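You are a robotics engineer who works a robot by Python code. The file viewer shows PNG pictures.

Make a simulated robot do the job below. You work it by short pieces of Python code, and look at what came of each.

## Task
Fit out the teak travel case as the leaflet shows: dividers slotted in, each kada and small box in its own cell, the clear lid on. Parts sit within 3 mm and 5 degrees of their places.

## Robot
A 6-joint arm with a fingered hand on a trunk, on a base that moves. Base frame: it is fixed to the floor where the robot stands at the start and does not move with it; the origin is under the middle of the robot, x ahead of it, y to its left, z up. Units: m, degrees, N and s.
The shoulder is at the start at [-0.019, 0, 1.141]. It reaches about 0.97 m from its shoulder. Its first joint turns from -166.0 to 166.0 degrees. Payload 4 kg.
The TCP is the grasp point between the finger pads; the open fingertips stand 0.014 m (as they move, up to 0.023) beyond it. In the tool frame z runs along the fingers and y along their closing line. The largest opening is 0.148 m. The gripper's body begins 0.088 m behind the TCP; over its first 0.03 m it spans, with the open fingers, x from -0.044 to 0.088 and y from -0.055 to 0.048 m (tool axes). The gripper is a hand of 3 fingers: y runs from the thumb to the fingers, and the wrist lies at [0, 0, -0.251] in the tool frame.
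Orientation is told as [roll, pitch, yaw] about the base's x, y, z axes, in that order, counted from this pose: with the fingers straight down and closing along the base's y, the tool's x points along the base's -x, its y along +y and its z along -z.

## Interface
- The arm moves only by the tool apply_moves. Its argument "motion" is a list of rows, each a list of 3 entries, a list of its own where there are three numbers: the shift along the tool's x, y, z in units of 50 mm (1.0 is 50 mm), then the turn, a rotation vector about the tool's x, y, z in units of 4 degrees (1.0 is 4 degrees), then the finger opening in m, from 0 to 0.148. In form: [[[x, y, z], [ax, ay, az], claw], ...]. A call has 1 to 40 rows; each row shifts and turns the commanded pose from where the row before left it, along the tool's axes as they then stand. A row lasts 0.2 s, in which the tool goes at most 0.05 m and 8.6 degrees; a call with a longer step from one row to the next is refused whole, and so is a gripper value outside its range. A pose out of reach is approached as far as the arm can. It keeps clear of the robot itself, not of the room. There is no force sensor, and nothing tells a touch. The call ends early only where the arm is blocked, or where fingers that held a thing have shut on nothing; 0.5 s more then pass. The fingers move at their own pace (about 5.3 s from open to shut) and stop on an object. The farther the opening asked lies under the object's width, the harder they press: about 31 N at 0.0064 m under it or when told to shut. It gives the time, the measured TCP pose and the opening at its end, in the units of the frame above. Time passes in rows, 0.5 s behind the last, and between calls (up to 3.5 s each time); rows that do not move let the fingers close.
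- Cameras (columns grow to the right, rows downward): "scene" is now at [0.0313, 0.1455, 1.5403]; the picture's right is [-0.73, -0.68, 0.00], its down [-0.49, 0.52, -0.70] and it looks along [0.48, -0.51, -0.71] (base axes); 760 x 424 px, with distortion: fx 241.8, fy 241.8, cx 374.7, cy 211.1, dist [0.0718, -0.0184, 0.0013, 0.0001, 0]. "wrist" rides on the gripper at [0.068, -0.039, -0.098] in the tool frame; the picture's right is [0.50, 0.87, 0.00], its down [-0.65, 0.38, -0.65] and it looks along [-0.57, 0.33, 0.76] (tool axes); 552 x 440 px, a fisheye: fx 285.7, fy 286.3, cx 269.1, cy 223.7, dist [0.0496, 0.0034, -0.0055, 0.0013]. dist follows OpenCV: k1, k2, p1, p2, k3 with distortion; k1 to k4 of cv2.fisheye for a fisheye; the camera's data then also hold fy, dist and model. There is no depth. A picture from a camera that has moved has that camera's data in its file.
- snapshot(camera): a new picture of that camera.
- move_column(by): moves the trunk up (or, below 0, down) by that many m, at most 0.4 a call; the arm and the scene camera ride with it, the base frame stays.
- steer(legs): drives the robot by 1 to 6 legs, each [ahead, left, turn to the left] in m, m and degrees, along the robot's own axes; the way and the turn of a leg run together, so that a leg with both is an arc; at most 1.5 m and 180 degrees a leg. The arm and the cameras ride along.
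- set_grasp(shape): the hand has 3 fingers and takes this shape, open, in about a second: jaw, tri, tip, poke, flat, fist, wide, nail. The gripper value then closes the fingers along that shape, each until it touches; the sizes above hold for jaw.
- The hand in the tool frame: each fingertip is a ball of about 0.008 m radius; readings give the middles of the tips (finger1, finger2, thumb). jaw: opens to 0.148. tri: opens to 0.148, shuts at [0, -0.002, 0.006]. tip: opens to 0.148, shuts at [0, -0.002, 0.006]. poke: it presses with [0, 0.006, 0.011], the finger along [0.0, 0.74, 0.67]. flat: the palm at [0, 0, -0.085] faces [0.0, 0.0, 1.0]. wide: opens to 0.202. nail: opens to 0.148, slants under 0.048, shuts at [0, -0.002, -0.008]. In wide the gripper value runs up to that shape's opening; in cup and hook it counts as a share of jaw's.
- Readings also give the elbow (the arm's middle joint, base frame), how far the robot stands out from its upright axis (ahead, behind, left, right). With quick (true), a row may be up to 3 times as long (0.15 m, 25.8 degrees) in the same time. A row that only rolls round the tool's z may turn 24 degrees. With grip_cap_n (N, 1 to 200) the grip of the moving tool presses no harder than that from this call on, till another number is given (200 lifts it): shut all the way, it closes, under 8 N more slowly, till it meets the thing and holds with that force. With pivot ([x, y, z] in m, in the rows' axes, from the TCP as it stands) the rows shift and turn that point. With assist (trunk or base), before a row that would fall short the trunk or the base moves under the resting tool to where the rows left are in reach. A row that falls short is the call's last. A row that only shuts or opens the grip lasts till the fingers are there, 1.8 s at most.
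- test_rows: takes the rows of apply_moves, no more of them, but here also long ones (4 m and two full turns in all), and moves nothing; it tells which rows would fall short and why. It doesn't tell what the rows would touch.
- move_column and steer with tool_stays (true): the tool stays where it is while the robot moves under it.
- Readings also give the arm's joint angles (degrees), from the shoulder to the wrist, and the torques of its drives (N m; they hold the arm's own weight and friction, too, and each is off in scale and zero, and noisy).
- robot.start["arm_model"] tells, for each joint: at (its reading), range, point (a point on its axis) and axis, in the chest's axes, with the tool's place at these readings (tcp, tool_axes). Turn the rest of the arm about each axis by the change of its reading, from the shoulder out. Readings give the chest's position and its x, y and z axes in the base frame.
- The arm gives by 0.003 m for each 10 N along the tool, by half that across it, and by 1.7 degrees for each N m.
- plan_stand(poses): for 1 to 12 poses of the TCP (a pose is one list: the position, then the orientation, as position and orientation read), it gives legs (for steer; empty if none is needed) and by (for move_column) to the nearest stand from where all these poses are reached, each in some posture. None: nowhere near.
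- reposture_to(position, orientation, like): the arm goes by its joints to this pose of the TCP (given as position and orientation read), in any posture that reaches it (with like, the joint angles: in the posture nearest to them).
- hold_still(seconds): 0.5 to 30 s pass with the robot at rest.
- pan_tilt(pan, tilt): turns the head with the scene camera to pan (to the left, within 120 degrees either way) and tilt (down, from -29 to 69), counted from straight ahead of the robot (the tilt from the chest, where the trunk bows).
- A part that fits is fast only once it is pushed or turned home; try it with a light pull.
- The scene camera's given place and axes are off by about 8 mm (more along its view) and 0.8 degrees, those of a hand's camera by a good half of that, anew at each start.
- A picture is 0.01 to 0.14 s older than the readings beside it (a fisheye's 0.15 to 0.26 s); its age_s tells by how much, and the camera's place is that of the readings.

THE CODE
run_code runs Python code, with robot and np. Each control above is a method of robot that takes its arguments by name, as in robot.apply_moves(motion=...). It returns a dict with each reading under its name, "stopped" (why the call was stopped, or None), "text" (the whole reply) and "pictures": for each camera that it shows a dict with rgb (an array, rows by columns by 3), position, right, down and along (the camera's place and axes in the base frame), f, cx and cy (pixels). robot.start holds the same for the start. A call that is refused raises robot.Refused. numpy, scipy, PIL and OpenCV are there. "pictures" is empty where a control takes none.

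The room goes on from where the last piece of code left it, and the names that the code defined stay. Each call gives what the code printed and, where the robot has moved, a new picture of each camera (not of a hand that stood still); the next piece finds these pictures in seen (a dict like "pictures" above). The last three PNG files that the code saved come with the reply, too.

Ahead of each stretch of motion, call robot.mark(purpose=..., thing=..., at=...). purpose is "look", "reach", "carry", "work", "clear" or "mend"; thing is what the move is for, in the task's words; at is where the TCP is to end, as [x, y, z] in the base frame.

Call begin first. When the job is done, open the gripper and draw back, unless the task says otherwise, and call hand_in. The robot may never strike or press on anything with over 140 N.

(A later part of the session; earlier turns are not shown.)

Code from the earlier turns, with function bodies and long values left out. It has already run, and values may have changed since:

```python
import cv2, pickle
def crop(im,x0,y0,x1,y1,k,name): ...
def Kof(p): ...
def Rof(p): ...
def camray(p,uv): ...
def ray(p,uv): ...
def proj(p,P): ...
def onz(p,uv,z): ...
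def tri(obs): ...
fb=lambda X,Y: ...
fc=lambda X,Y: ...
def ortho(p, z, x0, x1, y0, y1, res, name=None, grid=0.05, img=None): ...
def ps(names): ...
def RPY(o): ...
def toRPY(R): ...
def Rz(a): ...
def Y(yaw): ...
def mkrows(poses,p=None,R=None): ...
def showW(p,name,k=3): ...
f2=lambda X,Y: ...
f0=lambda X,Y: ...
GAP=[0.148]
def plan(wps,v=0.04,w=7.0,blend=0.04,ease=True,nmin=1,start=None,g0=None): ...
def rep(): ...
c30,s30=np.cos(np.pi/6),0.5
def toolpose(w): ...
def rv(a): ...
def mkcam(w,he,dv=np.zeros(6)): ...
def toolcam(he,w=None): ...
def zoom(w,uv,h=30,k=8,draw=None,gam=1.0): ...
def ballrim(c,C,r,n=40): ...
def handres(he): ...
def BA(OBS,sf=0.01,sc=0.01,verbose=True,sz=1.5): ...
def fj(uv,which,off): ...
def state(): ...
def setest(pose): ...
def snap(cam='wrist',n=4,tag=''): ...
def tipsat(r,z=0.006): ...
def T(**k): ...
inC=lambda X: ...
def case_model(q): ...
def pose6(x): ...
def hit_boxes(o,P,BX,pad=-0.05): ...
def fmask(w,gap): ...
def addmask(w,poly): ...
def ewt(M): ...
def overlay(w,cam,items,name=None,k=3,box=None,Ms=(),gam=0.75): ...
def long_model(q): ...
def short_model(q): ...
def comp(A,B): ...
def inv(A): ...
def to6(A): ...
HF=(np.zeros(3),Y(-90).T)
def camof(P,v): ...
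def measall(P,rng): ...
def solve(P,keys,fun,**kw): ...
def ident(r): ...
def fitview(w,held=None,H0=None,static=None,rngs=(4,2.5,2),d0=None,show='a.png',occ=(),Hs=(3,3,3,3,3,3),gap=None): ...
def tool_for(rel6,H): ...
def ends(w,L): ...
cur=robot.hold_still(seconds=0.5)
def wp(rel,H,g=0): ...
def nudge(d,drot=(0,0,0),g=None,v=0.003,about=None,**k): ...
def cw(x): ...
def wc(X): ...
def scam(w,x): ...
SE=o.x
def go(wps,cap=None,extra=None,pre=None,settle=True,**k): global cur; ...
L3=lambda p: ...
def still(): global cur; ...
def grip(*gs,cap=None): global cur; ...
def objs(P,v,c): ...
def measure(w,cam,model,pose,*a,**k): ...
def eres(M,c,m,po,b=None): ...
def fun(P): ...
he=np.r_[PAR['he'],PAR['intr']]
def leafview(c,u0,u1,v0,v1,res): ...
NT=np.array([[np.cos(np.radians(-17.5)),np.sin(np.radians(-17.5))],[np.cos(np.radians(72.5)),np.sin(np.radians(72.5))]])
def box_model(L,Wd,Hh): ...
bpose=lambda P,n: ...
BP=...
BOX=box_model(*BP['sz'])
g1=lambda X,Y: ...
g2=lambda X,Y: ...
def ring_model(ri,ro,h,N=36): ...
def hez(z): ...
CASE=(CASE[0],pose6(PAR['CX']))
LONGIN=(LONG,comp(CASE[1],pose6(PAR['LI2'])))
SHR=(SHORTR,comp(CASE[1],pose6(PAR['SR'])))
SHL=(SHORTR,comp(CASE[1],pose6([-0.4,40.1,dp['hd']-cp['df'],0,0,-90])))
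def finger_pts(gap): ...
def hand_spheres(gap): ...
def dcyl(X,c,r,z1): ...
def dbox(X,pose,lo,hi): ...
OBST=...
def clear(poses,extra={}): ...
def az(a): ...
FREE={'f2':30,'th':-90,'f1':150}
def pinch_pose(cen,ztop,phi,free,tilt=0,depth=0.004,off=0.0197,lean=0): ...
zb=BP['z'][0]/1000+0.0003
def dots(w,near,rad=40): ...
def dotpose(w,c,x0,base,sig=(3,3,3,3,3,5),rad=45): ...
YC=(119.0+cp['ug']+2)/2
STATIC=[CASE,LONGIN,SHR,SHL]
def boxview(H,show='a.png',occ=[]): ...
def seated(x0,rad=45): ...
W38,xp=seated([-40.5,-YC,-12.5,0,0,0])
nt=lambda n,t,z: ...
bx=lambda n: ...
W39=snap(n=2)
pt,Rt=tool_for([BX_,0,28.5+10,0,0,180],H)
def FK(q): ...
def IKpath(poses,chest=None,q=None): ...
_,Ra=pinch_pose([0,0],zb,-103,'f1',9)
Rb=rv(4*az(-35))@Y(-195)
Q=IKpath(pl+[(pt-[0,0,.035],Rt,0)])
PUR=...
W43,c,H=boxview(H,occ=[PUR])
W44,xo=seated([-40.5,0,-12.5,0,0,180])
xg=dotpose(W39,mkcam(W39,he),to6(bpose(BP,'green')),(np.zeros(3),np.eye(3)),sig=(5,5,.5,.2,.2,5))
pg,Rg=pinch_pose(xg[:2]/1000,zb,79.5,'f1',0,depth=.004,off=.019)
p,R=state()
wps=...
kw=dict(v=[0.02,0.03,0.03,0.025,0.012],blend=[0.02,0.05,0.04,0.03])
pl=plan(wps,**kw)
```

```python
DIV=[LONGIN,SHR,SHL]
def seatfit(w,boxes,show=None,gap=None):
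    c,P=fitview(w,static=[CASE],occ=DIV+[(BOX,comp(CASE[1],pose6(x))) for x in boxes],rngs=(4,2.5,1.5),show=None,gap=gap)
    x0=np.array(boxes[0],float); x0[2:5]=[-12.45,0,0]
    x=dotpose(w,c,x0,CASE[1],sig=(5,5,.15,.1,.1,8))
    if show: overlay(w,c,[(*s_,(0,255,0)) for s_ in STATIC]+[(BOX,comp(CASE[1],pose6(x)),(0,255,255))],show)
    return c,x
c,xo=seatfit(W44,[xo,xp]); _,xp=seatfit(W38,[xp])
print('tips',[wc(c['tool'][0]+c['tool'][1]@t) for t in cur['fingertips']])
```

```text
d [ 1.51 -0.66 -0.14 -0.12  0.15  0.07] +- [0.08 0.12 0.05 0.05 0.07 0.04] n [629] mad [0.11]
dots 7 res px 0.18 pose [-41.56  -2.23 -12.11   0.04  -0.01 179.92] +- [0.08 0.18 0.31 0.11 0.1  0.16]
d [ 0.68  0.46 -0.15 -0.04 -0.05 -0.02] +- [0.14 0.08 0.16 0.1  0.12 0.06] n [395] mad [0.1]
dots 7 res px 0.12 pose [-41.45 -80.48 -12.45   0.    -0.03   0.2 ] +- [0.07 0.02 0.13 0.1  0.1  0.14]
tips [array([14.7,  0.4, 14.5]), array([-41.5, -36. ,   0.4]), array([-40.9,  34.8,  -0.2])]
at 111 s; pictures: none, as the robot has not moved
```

```python
setest(c['tool']); p,R=state()
e=np.array([c30,.5,0]); tg=cw([xo[0],xo[1],-4.4-0.3])-R@(-e*0.0104+[0,0,0.006])
robot.mark(purpose='mend',thing='orange box',at=L3(tg))
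mid=tg+[0,0,0.0065]
pl=[(p+(mid-p)*a+np.array([0,0,0.0015])*np.sin(np.pi*a),R,g) for a,g in zip(np.linspace(1/7,1,7),np.linspace(.057,.025,7))]+[(mid+(tg-mid)*a,R,.025) for a in (.3,.6,.85,1)]
cur=robot.apply_moves(motion=mkrows(pl)); GAP[0]=.025; rep(); still(); rep()
W45=snap(n=2); c,xo=seatfit(W45,[xo,xp],'a.png'); print('tips',[wc(c['tool'][0]+c['tool'][1]@t) for t in cur['fingertips']])
```

```text
stopped: None | t 113.5 pos [0.4568, -0.2703, 0.8145] ori [8.6, 11.9, -160.7] gap 0.0236 
 tips [[0.0165, 0.0098, 0.0059], [-0.0162, 0.0089, 0.0051], [-0.0003, -0.0172, 0.005]] 
 j [43.1, 35.5, 0.0, 138.5, 123.3, 17.3, -112.0] tq [0.45, -10.73, -1.75, -0.95, -0.25, 0.07, 0.28] chest [0.2185, 0.0369, 1.1443]
stopped: None | t 114.0 pos [0.4571, -0.2704, 0.8148] ori [8.7, 11.9, -160.7] gap 0.024 
 tips [[0.0179, 0.0102, 0.0067], [-0.0176, 0.0098, 0.0053], [-0.0004, -0.0181, 0.0042]] 
 j [43.0, 35.5, 0.0, 138.5, 123.4, 17.3, -112.1] tq [0.65, -9.63, -0.65, -0.35, -0.22, -0.33, 0.43] chest [0.2185, 0.0367, 1.1443]
d [ 0.32 -0.99  0.09 -0.09  0.09 -0.02] +- [0.08 0.14 0.06 0.06 0.06 0.03] n [603] mad [0.09]
dots 5 res px 1.8199999999999998 pose [-40.88  -2.6  -12.4   -0.    -0.05 177.77] +- [0.08 0.12 0.16 0.1  0.12 0.38]
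tips [array([-11.2,  -2.1,   4.7]), array([-41.6, -19.5,  -1.2]), array([-40.8,  13.3,  -0.8])]
at 114 s; pictures: scene, wrist, a.png
```

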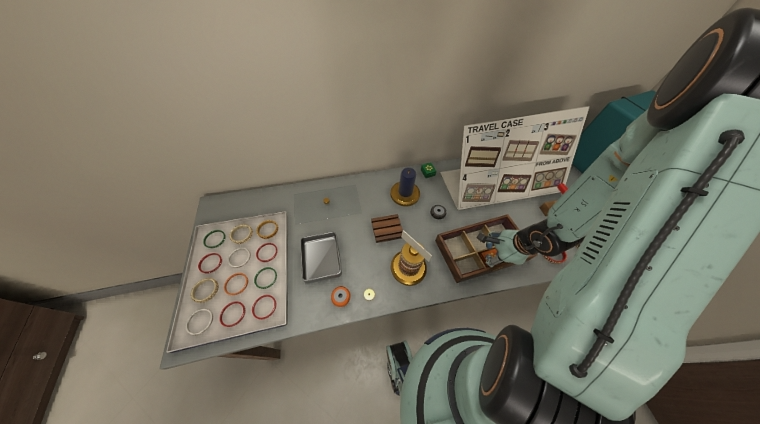

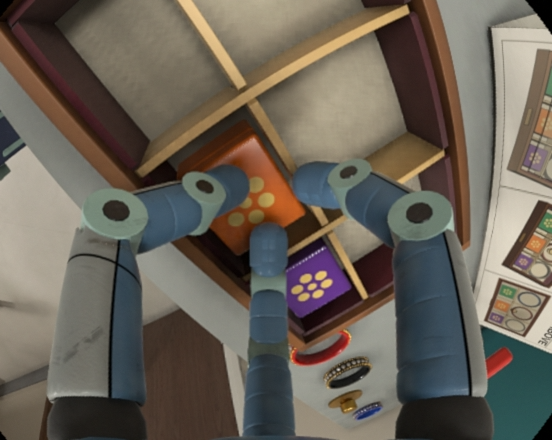

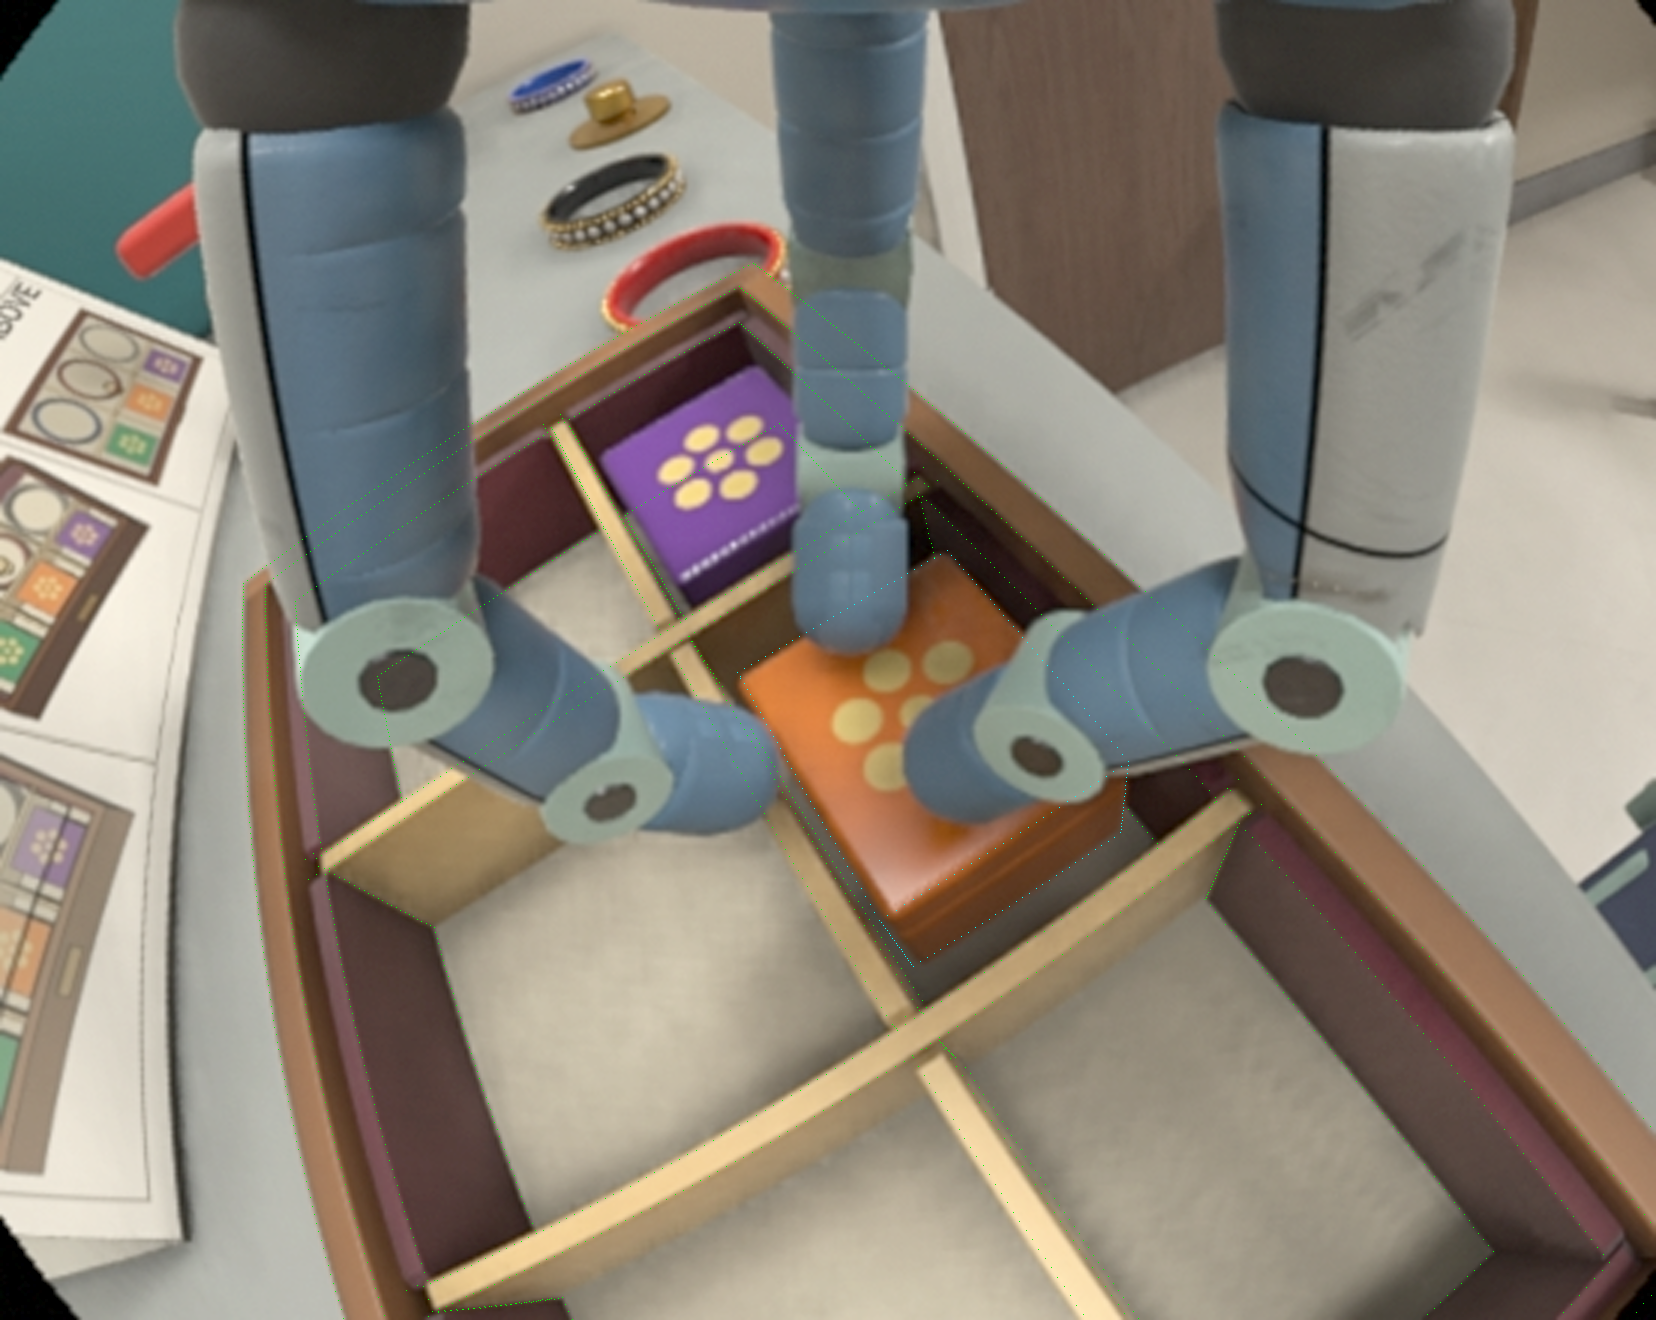

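```python
dots0=dots
def dots(w,near,rad=40):
    im=w['rgb'].astype(np.float32); blue=cv2.dilate(((im[...,2]>im[...,0]*1.15)&(im[...,1]>im[...,0]*1.05)&(im[...,2]>im[...,1])).astype(np.uint8),np.ones((5,5),np.uint8))
    R_,G_,B_=im[...,0],im[...,1],im[...,2]
    m=((G_>0.66*R_)&(G_<1.05*R_)&(B_<0.78*G_)&(R_>80)).astype(np.uint8); blue[:2]=blue[-2:]=1
    n,lab,st,cen=cv2.connectedComponentsWithStats(m,connectivity=4)
    return [(cen[i],st[i,4]) for i in range(1,n) if np.hypot(*(cen[i]-near))<rad and 25<st[i,4]<600 and not blue[lab==i].any()]
c,xo=seatfit(W45,[[-41.6,-2.3,-12.4,0,0,180],xp])
p,R=state(); Rc=CASE[1][1]
pl=[(p+Rc@np.array(d)/1000,R,.025) for d in ([0,0,1],[0,0,1.8],[.3,.7,1.8],[.6,1.4,1.8],[.9,2.1,1.8],[1.2,2.8,1.8])]
cur=robot.apply_moves(motion=mkrows(pl)); still(); rep()
W46=snap(n=2); c,xo=seatfit(W46,[[-41,-1,-12.4,0,0,180],xp],'a.png'); print('tips',[wc(c['tool'][0]+c['tool'][1]@t) for t in cur['fingertips']])
```

```text
d [ 0.32 -0.99  0.09 -0.09  0.09 -0.02] +- [0.08 0.14 0.06 0.06 0.06 0.03] n [603] mad [0.09]
dots 2 res px 0.16999999999999998 pose [-41.12  -2.62 -12.42   0.01  -0.01 179.25] +- [0.09 0.13 0.16 0.1  0.1  0.49]
stopped: None | t 117.0 pos [0.4572, -0.2685, 0.8163] ori [8.6, 11.7, -160.6] gap 0.0252 
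 tips [[0.0179, 0.0102, 0.0067], [-0.0182, 0.0099, 0.0061], [0.0001, -0.0218, 0.0059]] 
 j [42.7, 35.2, 0.0, 138.7, 123.4, 17.2, -111.8] tq [0.06, -10.42, -0.5, 0.31, -0.24, 0.31, 0.33] chest [0.2185, 0.0368, 1.1442]
d [ 1.22 -0.37  0.15 -0.03  0.03 -0.1 ] +- [0.08 0.12 0.06 0.05 0.06 0.03] n [595] mad [0.1]
dots 4 res px 0.42000000000000004 pose [-41.43   0.08 -12.36   0.02  -0.02 180.69] +- [0.05 0.11 0.18 0.1  0.1  0.21]
tips [array([-10.4,   0.1,   6.2]), array([-41.1, -17.7,  -0.6]), array([-40.9,  18.8,  -1.3])]
at 117 s; pictures: scene, wrist, a.png
```

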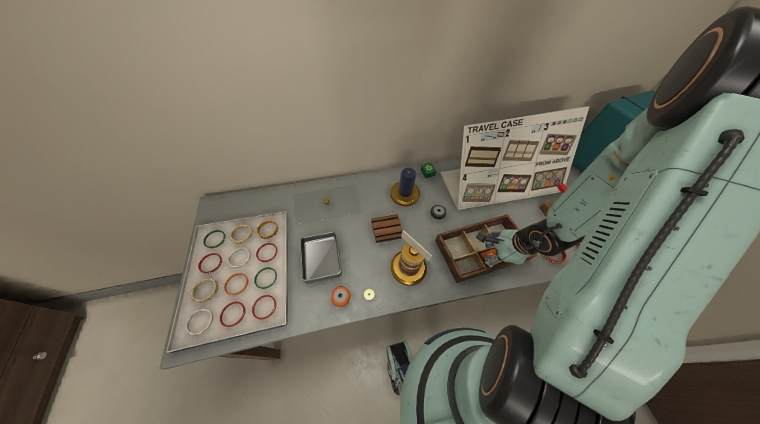

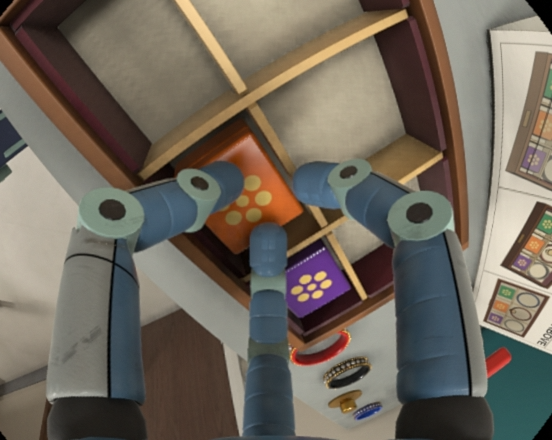

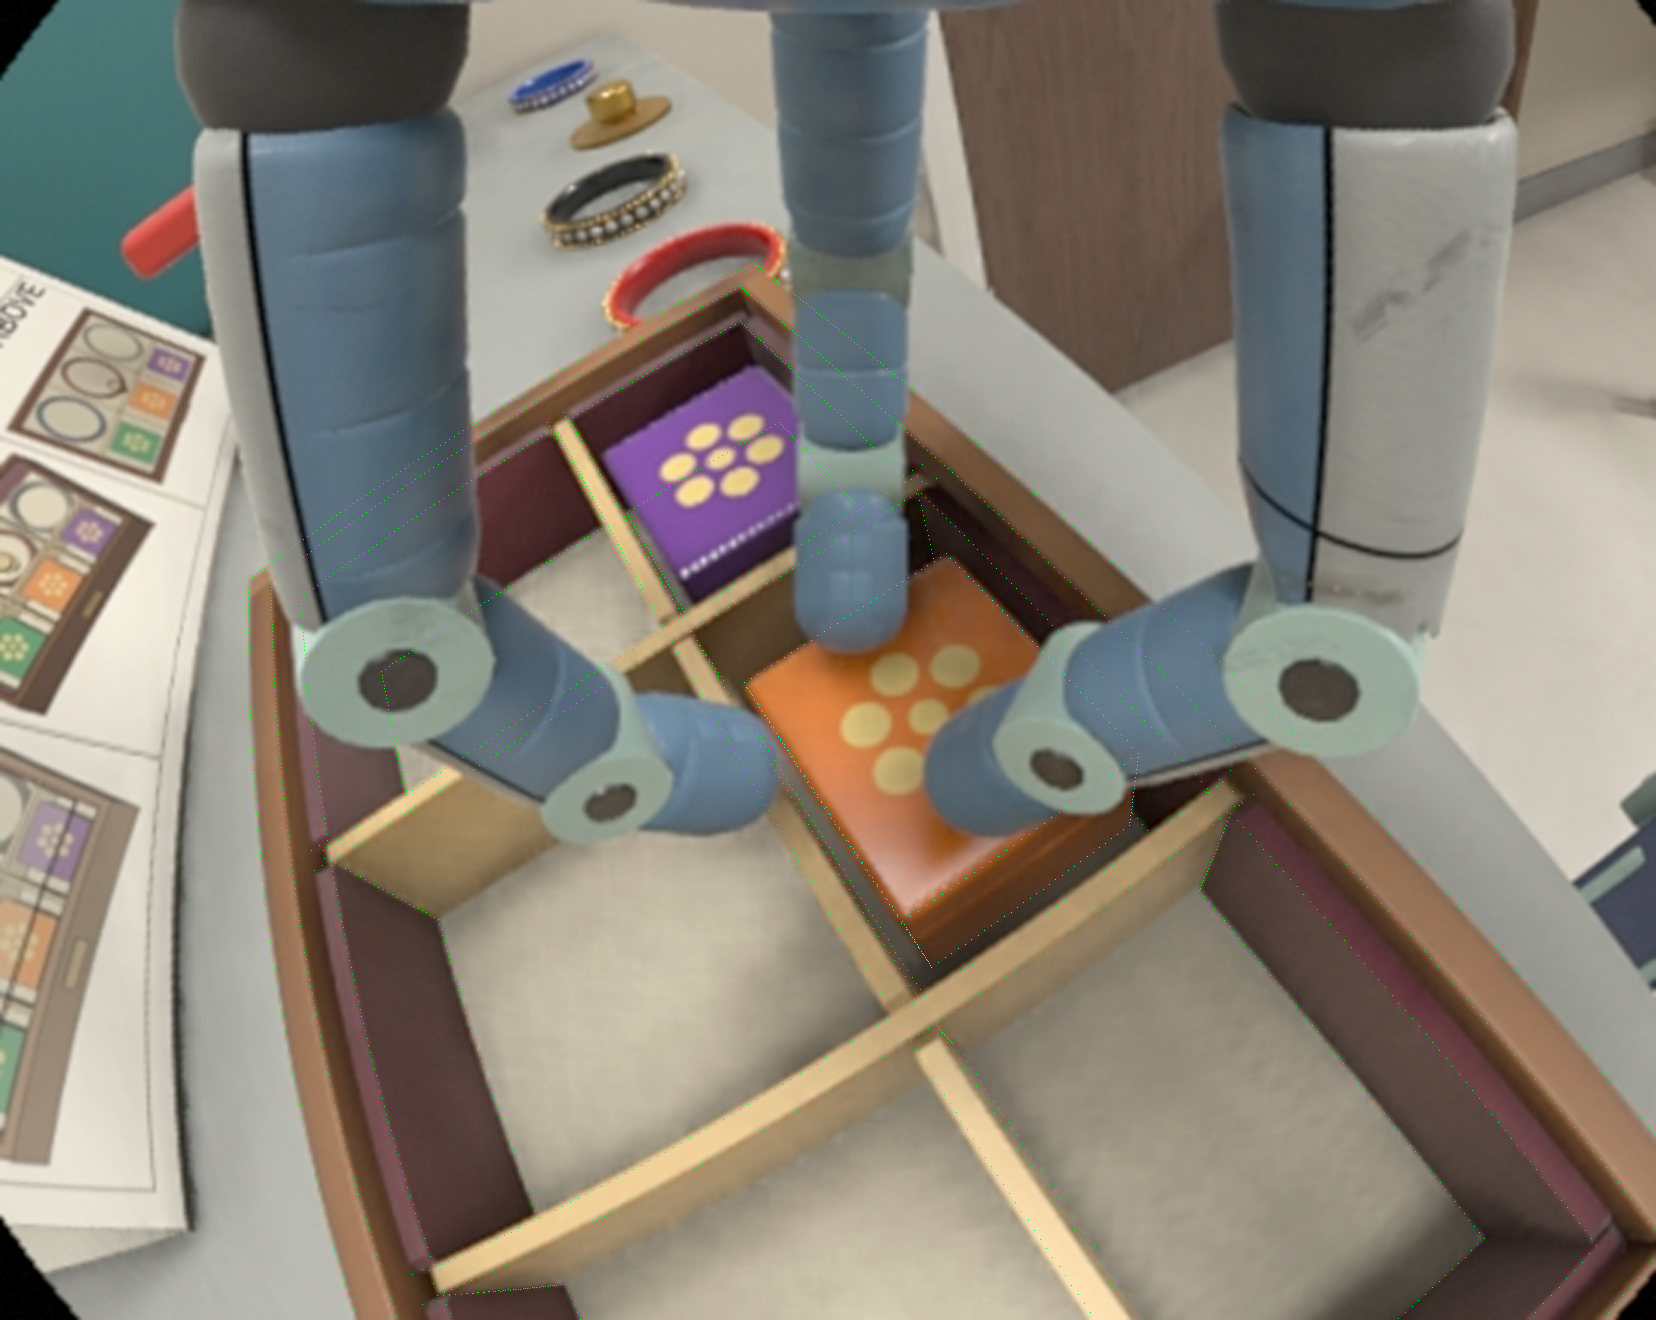

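```python
p,R=state(); robot.mark(purpose='clear',thing='orange box',at=L3(p+[0,0,0.03]))
go([(p+[0,0,0.03],R,.025)],v=0.01,settle=False)
W47=snap(n=2); c,xo=seatfit(W47,[xo,xp]); ORA=(BOX,comp(CASE[1],pose6(xo)))
pg,Rg=pinch_pose(xg[:2]/1000,zb,79.6,'f1',0,depth=.0035,off=.019)
p,R=state()
wps=[(nt(0.60,-0.075,0.865),Y(-125),.035),(nt(0.72,-0.038,0.845),Y(-75),.045),(nt(0.87,-0.037,0.822),Rg,.05),(pg+[0,0,0.024],Rg,.069)]
kw=dict(v=[0.03,0.03,0.025,0.012],blend=[0.05,0.04,0.03]); pl=plan(wps,**kw); print(clear(pl+[(pg,Rg,.069)],{'green':bx('green')}))
print(IKpath(pl)[::3])
```

```text
6 rows stopped: None | t 118.5 pos [0.4587, -0.268, 0.8449] ori [8.8, 11.8, -160.7] gap 0.0239 
 tips [[0.0179, 0.0102, 0.0067], [-0.0182, 0.0099, 0.0061], [0.0001, -0.0218, 0.0059]] 
 j [43.1, 29.8, 0.0, 140.0, 110.9, 15.4, -99.0] tq [0.98, -11.37, -1.13, -2.7, -0.19, 0.28, 0.27] chest [0.2187, 0.0368, 1.1443]
d [ 0.53 -0.63 -2.06 -0.01  0.08 -0.02] +- [0.11 0.13 0.06 0.06 0.07 0.03] n [616] mad [0.1]
Traceback (most recent call last):
  File "code83", line 4, in <module>
    W47=snap(n=2); c,xo=seatfit(W47,[xo,xp]); ORA=(BOX,comp(CASE[1],pose6(xo)))
                        ~~~~~~~^^^^^^^^^^^^^
  File "code80", line 6, in seatfit
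    x=dotpose(w,c,x0,CASE[1],sig=(5,5,.15,.1,.1,8))
  File "code66", line 9, in dotpose
    j=np.linalg.norm(D[:,None]-uv[None],axis=2).argmin(1)
                     ~~~~~~~~~^~~~~~~~~
ValueError: operands could not be broadcast together with shapes (0,1) (1,7,2)
at 119 s; pictures: scene, wrist
```

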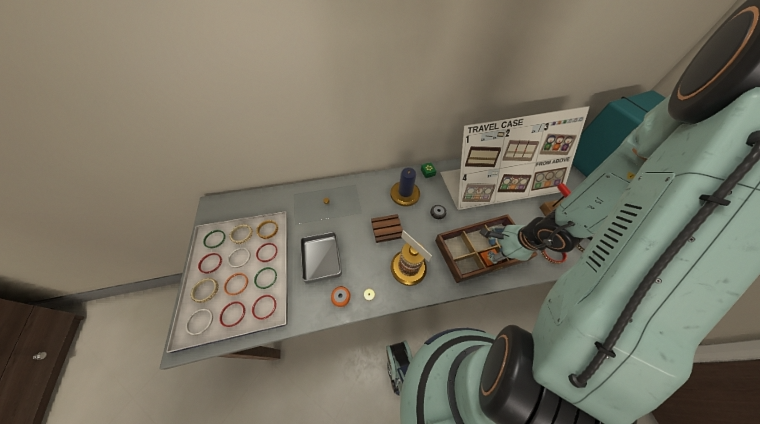

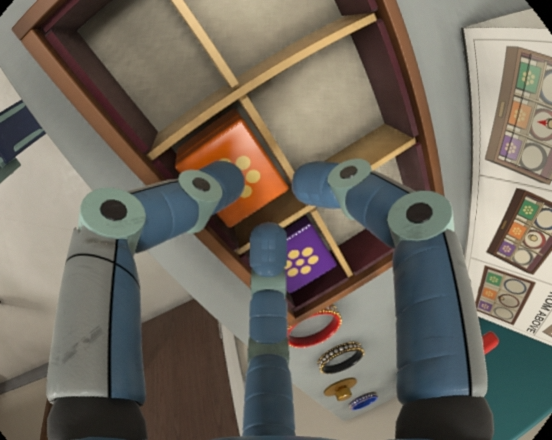

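```python
import inspect
s=robot.snapshot(camera='scene')
from PIL import Image
Image.fromarray(s['pictures']['scene']['rgb']).resize((1520,848),Image.LANCZOS).save('s_now.png')
print(s['text'])
```

```text
taken
at 119 s; pictures: s_now.png
```

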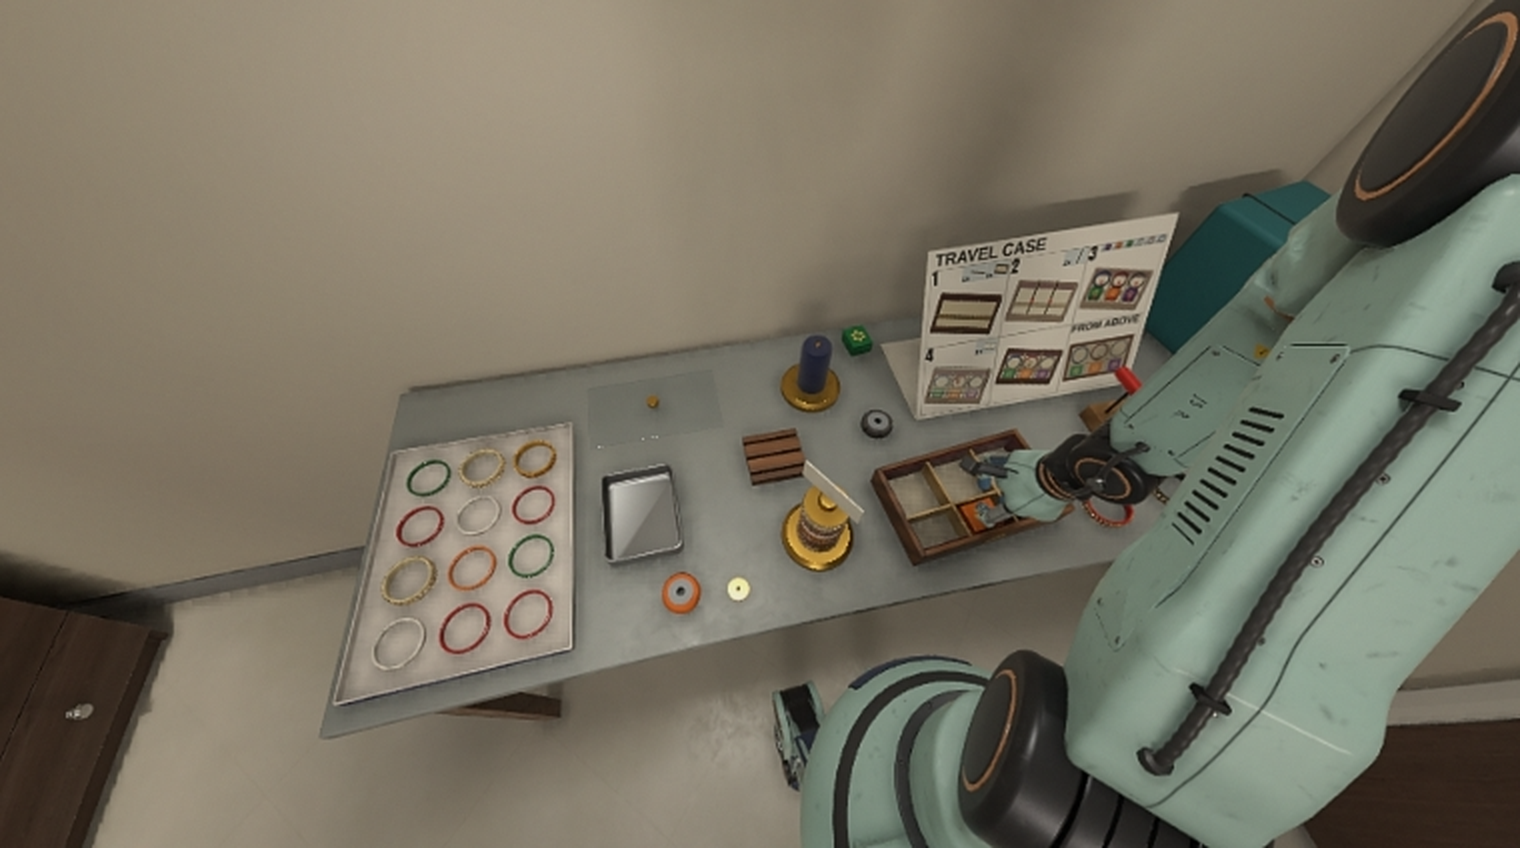

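```python
print(OBST.keys(), FREE, xg, zb, BP)
pg,Rg=pinch_pose(np.array(xg[:2])/1000,zb,79.6,'f1',0,depth=.0035,off=.019)
print(pg,toRPY(Rg))
wps=[(nt(0.60,-0.075,0.865),Y(-125),.035),(nt(0.72,-0.038,0.845),Y(-75),.045),(nt(0.87,-0.037,0.822),Rg,.05),(pg+[0,0,0.024],Rg,.069)]
kw=dict(v=[0.03,0.03,0.025,0.012],blend=[0.05,0.04,0.03])
ps=plan(wps,**kw); print(len(ps)); print(clear(ps)); print(IKpath(ps)[::2])
print(clear([(pg,Rg,.069)]))
print(NT if not callable(NT) else NT(pg))
S0=snap('scene',n=6)
print(SE)
sc=scam(S0,SE)
uv=proj(sc,np.array([[xg[0]/1000,xg[1]/1000,zb+0.00475]]))[0]; print(uv)
ortho(sc,zb+0.00475,0.78,0.94,-0.40,-0.24,0.0002,name='a.png',grid=0.02);
```

```text
dict_keys(['candle', 'cbase', 'leaf', 'wall', 'stand', 'sign', 'rack', 'wheel', 'key']) {'f2': 30, 'th': -90, 'f1': 150} [ 858.676  -324.0751  788.7315   -0.0262   -0.0183   79.6725] 0.788951830717909 {'sz': array([51.5632, 43.0349, 28.5107]), 'purple': array([901.4, -81.7, -13.7]), 'orange': array([ 779.4372, -280.9735,   71.0752]), 'green': array([ 858.8851, -324.001 ,   79.4858]), 'z': array([788.6518])}
[ 0.8621 -0.3054  0.7915] [  0.    0.  -70.4]
25
{'candle': (0.0176, 'f1', 18), 'cbase': (0.0389, 'f1', 19), 'leaf': (0.017, 'body', 18), 'wall': (0.0094, 'f2', 24)}
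[[ 42.  29. 139. 106.  14. -94.]
 [ 36.  29. 135.  68.  11. -62.]
 [ 30.  29. 128.  25.  15. -26.]
 [ 24.  31. 122.   7.  22. -16.]
 [ 21.  33. 117.   6.  24. -25.]
 [ 19.  36. 111.   5.  27. -35.]
 [ 16.  39. 105.   4.  30. -46.]
 [ 15.  43.  96.   3.  35. -51.]
 [ 13.  49.  84.   2.  41. -50.]
 [ 12.  56.  70.   2.  48. -50.]
 [ 11.  62.  57.   2.  54. -50.]
 [ 11.  67.  46.   1.  60. -49.]
 [ 10.  71.  39.   1.  63. -49.]]
{'candle': (0.0277, 'cam', 0), 'cbase': (0.0342, 'f1', 0), 'leaf': (0.0371, 'body', 0), 'wall': (0.0094, 'f2', 0)}
[[ 0.9537 -0.3007]
 [ 0.3007  0.9537]]
[ -6.9176  -3.6855 -14.5575   0.4477   0.6168   0.9319]
[428.7602 167.2899]
at 119 s; pictures: a.png
```

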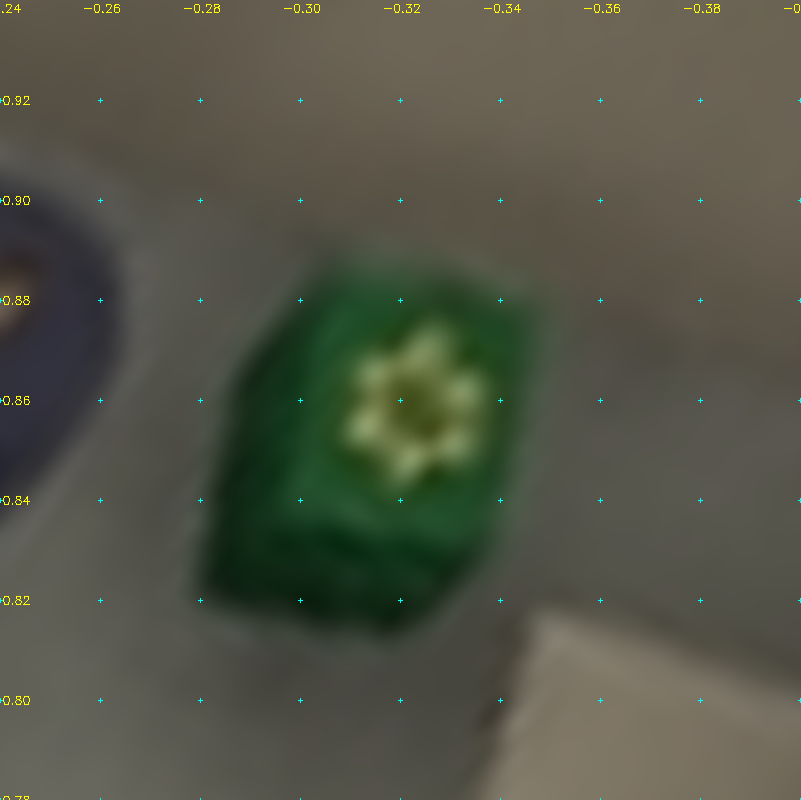

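```python
robot.mark(purpose='reach',thing='green small box',at=L3(pg))
ok=go(wps,settle=False,**kw)
still()
W48=snap(n=2); showW(W48,'a.png')
c=mkcam(W48,he); print(c['tool'][0],toRPY(c['tool'][1]))
I6=(np.zeros(3),np.eye(3))
xg2=dotpose(W48,c,np.array(xg),I6,sig=(5,5,.5,.2,.2,5))
```

```text
25 rows stopped: None | t 123.8 pos [0.8618, -0.304, 0.8126] ori [-0.1, 0.1, -70.2] gap 0.0682 
 tips [[0.0374, 0.0216, 0.0057], [-0.0365, 0.0215, 0.0068], [-0.0003, -0.0418, 0.0055]] 
 j [10.3, 70.5, 0.0, 40.4, 1.2, 62.8, -48.3] tq [0.92, -23.37, -0.36, -7.34, -0.03, 0.08, 0.19] chest [0.2189, 0.0367, 1.1443]
[ 0.861  -0.3042  0.8128] [ -0.1529   0.0108 -70.2456]
dots 7 res px 0.2 pose [ 859.95 -325.59  788.78    0.02   -0.     79.8 ] +- [0.15 0.18 0.31 0.19 0.18 0.16]
at 124 s; pictures: scene, wrist, a.png
```

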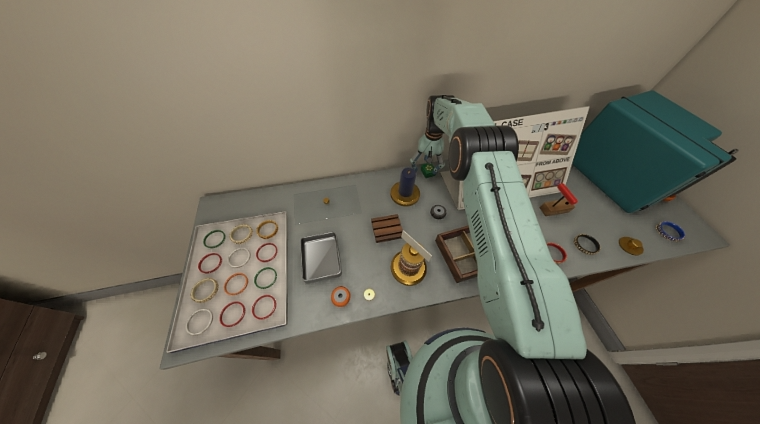

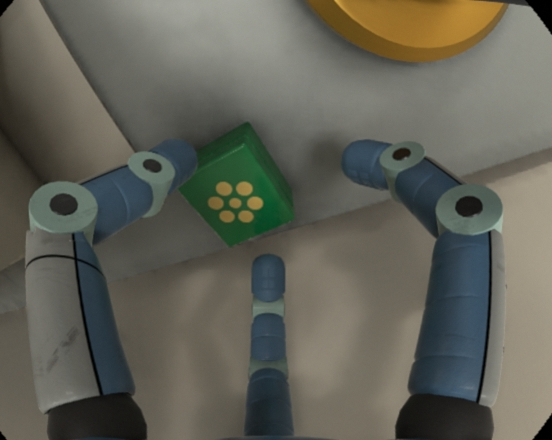

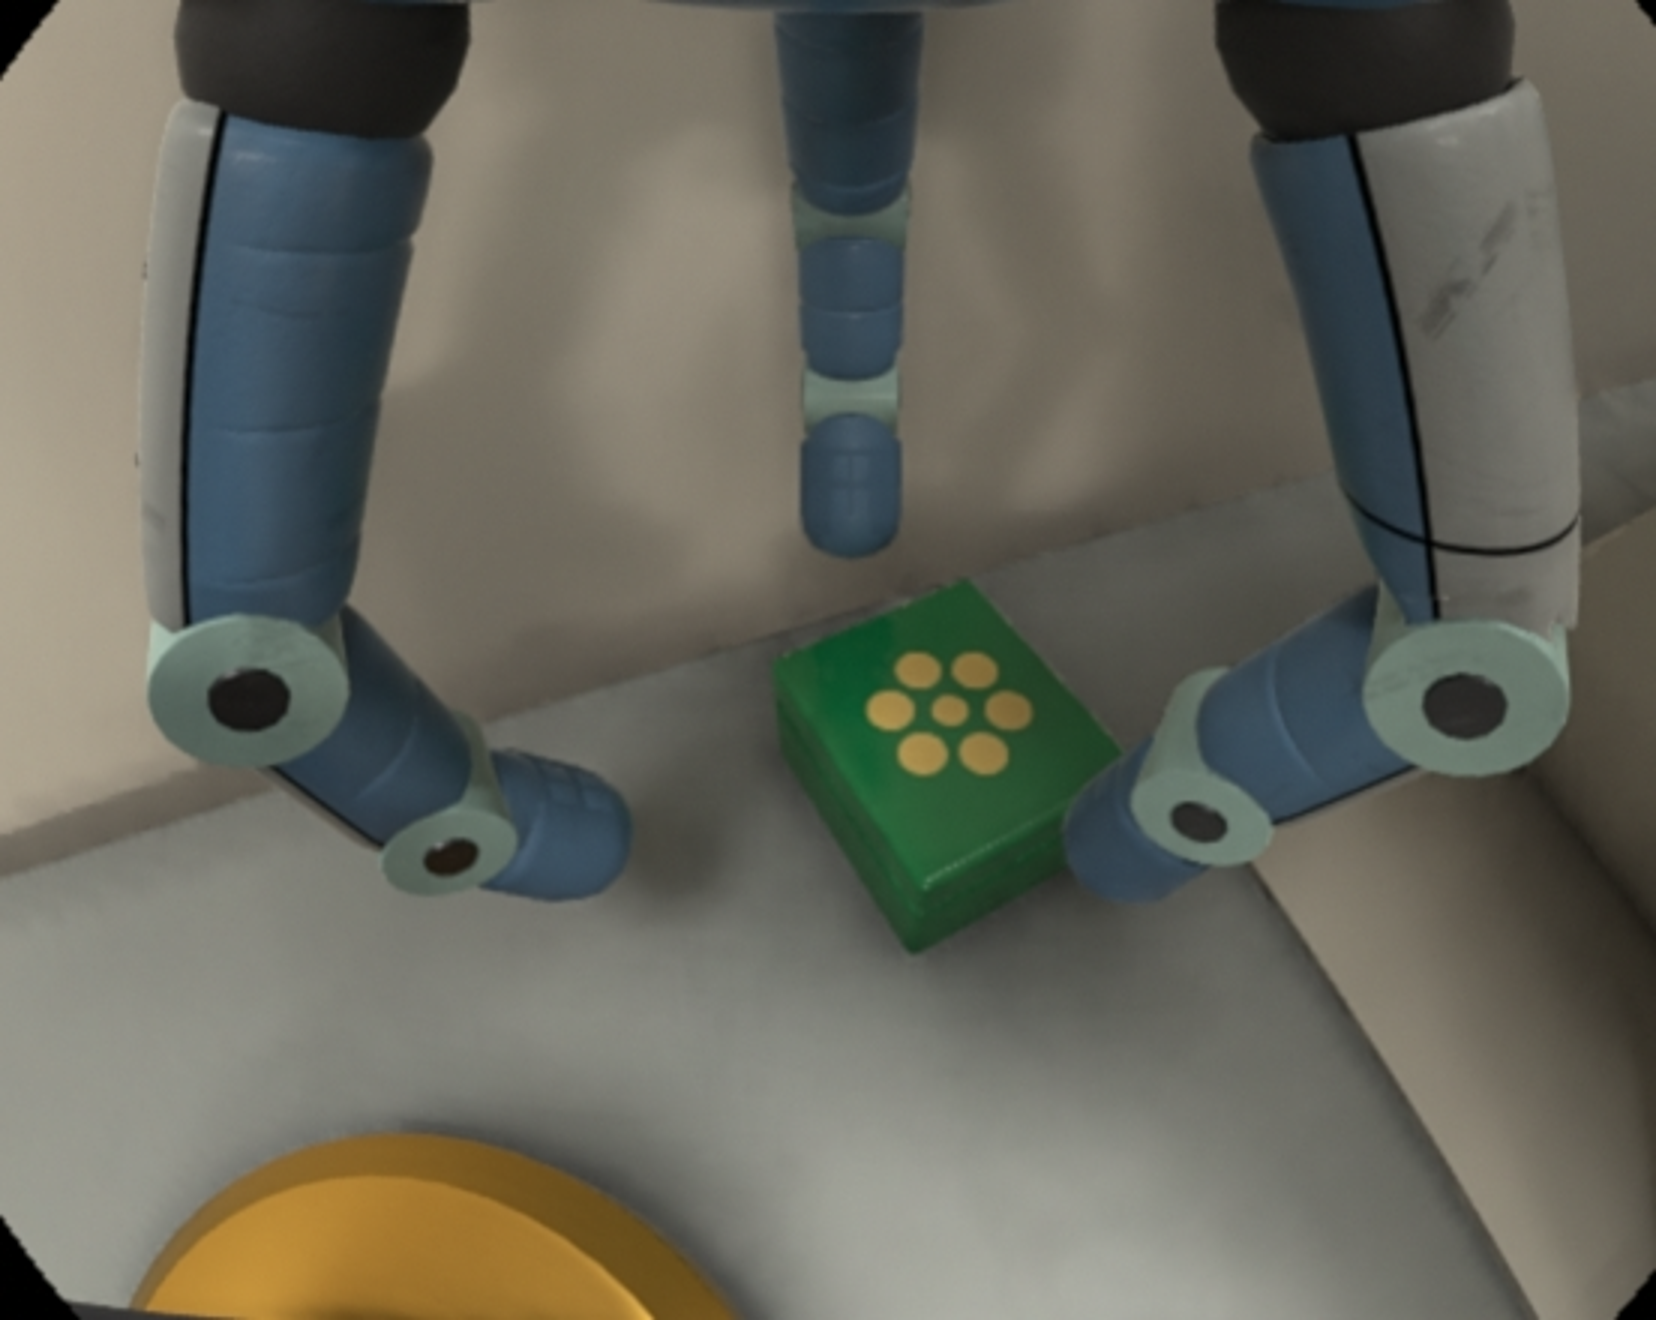

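```python
setest(c['tool'])
pg,Rg=pinch_pose(xg2[:2]/1000,xg2[2]/1000,xg2[5],'f1',0,depth=.0035,off=.019)
robot.mark(purpose='reach',thing='green small box',at=L3(pg))
ok=go([(pg,Rg,.069)],settle=False,v=0.008)
still()
W49=snap(n=2); showW(W49,'a.png')
c=mkcam(W49,he); print(c['tool'][0],toRPY(c['tool'][1]),pg)
x3=dotpose(W49,c,xg2,I6,sig=(5,5,3,.2,.2,5))
bp=pose6(x3)
print([ (bp[1].T@(c['tool'][0]+c['tool'][1]@np.array(t)-bp[0])*1000).round(1) for t in cur['fingertips']])
```

```text
5 rows stopped: None | t 125.6 pos [0.8635, -0.3053, 0.7915] ori [0.0, 0.3, -69.9] gap 0.0683 
 tips [[0.0374, 0.0216, 0.0057], [-0.037, 0.0205, 0.0056], [-0.0003, -0.0418, 0.0055]] 
 j [10.5, 74.3, 0.0, 36.0, 1.5, 63.5, -49.2] tq [1.14, -23.99, -0.96, -7.46, -0.05, -0.1, 0.24] chest [0.2188, 0.0368, 1.1443]
[ 0.863  -0.3064  0.7913] [  0.0054   0.2456 -69.8957] [ 0.8633 -0.3069  0.7913]
dots 7 res px 0.13 pose [ 859.5  -324.33  788.89    0.01   -0.01   79.69] +- [0.14 0.17 0.25 0.17 0.17 0.14]
[array([61.5,  0.1, -3.1]), array([ -3.2, -36.7,  -3.3]), array([-3.1, 35.6, -3.1])]
at 126 s; pictures: scene, wrist, a.png
```

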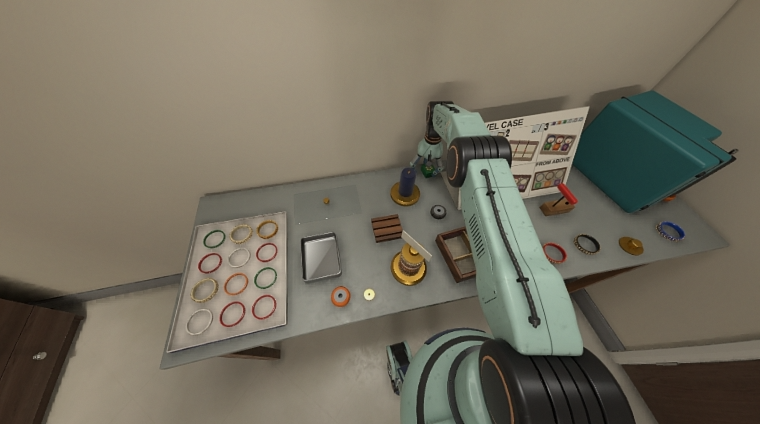

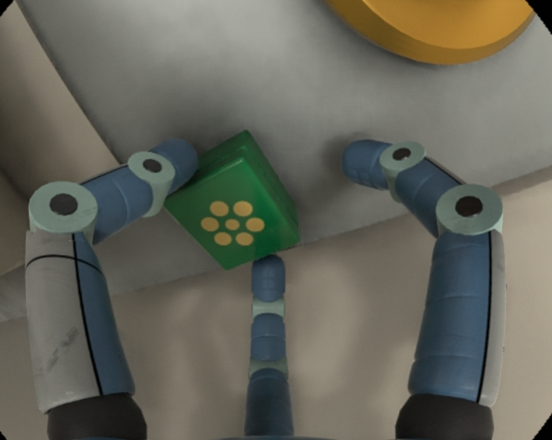

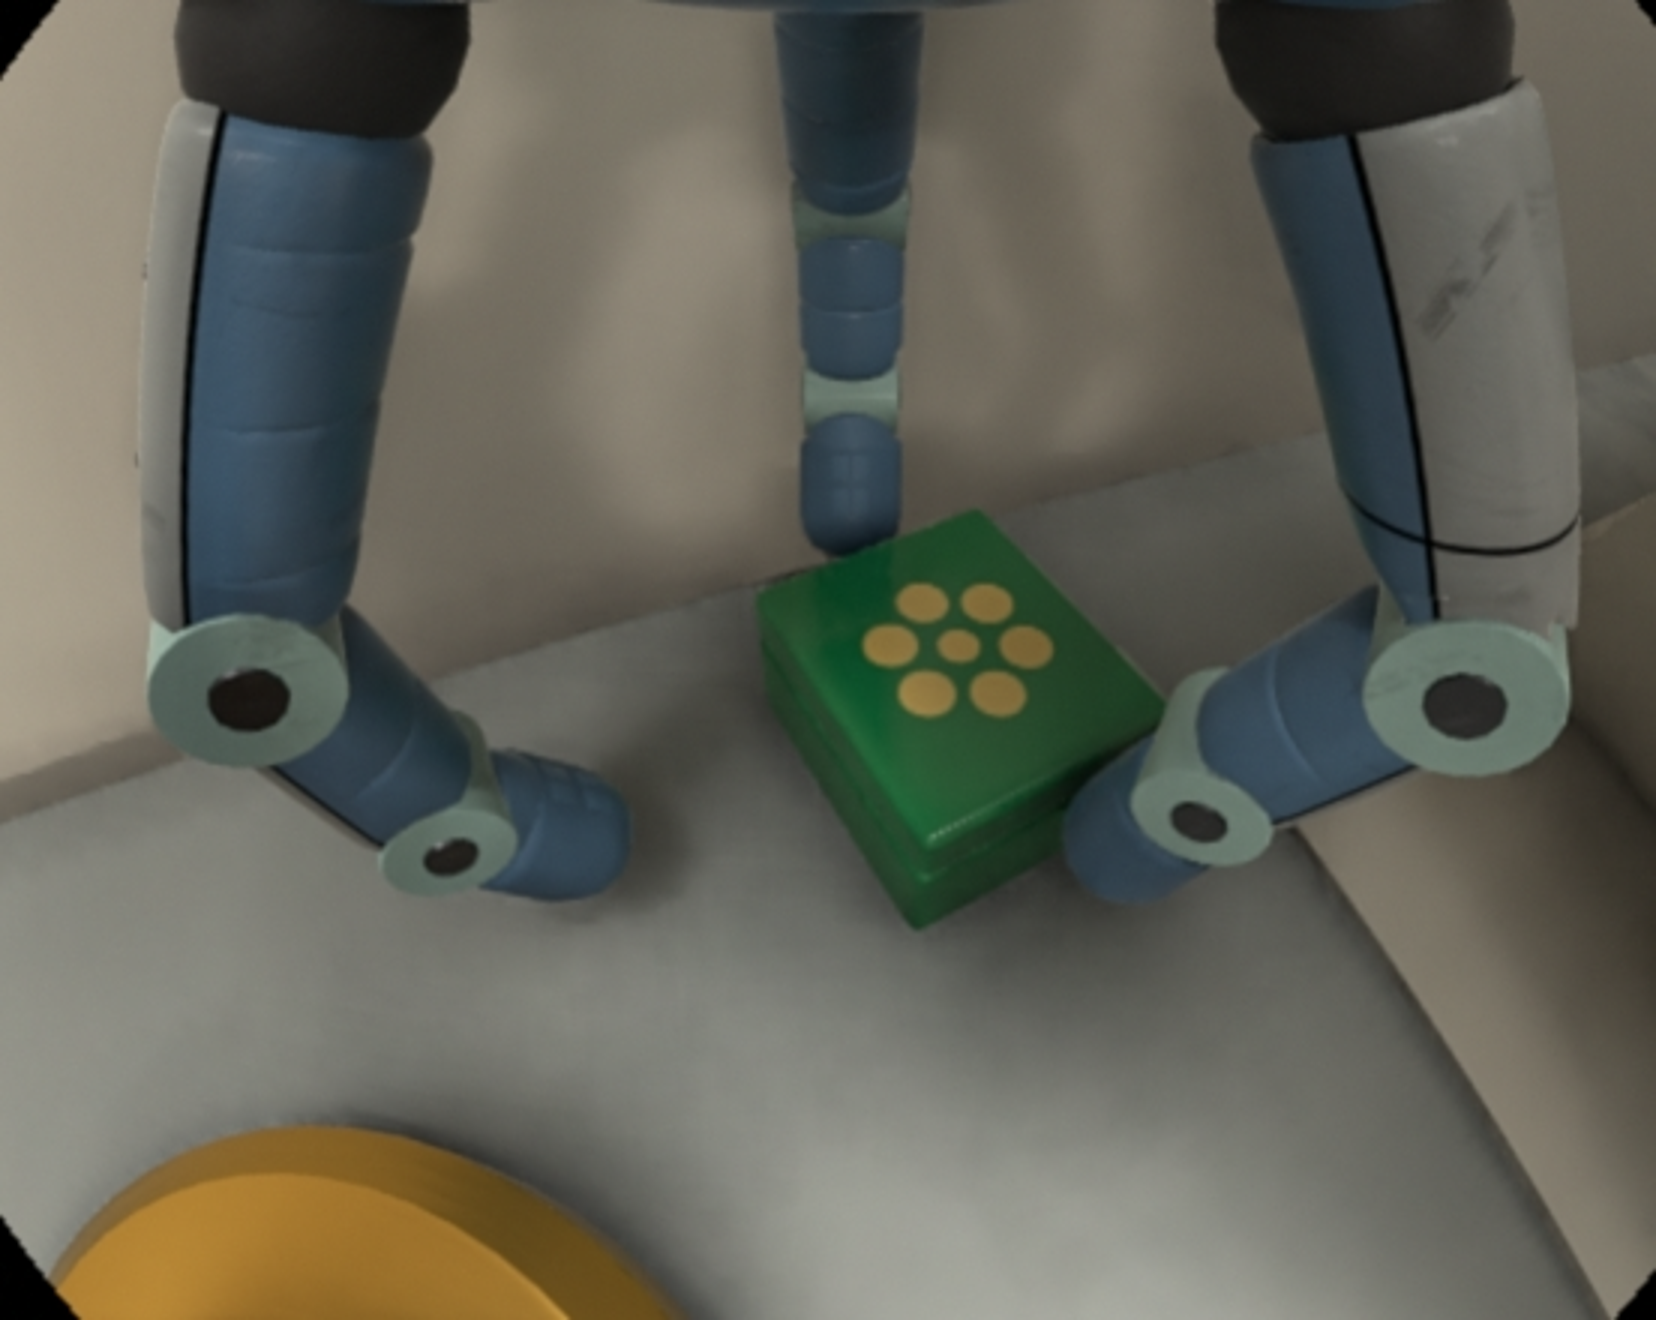

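```python
grip(0.055,0.055)
W50=snap(n=2); c=mkcam(W50,he)
H0=to6(comp(inv(comp(c['tool'],HF)),pose6(x3))); print(H0)
Hg=dotpose(W50,toolcam(he),H0,HF)
setest(c['tool'])
p,R=state()
robot.mark(purpose='carry',thing='green small box',at=L3(tool_for([-40,YC,7,0,0,0],Hg)[0]))
ok=go([(p+[-0.004,0.001,0.02],R,0.055)],settle=False,v=0.007)
still()
W51=snap(n=2); showW(W51,'a.png')
Hg=dotpose(W51,toolcam(he),Hg,HF)
for yw in (0,180):
    T=tool_for([-40,YC,7,0,0,yw],Hg); print(yw,T[0],toRPY(T[1]))
```

```text
stopped: None | t 127.6 pos [0.8635, -0.3054, 0.7915] ori [0.0, 0.3, -69.9] gap 0.054 
 tips [[0.0243, 0.0147, 0.0045], [-0.032, 0.0184, 0.0061], [-0.0003, -0.0355, 0.0064]] 
 j [10.5, 74.2, 0.0, 36.1, 1.6, 63.5, -49.1] tq [0.87, -22.81, -1.3, -7.13, -0.19, 0.04, 0.28] chest [0.2188, 0.0367, 1.1443]
[ -9.4876 -15.6675  -2.2478  -0.1161   0.21    59.5814]
dots 7 res px 0.15 pose [ -6.15 -13.78  -2.23  -0.09  -0.3   61.97] +- [0.1  0.26 0.32 0.32 0.35 0.18]
5 rows stopped: None | t 129.1 pos [0.8609, -0.3043, 0.8121] ori [0.0, 0.3, -69.9] gap 0.0539 
 tips [[0.0259, 0.015, 0.0051], [-0.032, 0.0184, 0.0061], [-0.0003, -0.0355, 0.0064]] 
 j [10.5, 70.5, 0.0, 40.6, 1.6, 62.6, -49.2] tq [0.91, -22.66, -1.27, -8.06, -0.19, 0.16, 0.2] chest [0.2188, 0.0368, 1.1443]
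dots 7 res px 0.16999999999999998 pose [ -6.54 -15.3   -2.85   0.31   1.59  59.28] +- [0.11 0.32 0.38 0.39 0.38 0.2 ]
0 [ 0.4828 -0.1899  0.8191] [   1.1128    1.2171 -160.712 ]
180 [ 0.4498 -0.1877  0.8191] [ 1.0373  1.1936 19.2864]
at 130 s; pictures: scene, wrist, a.png
```

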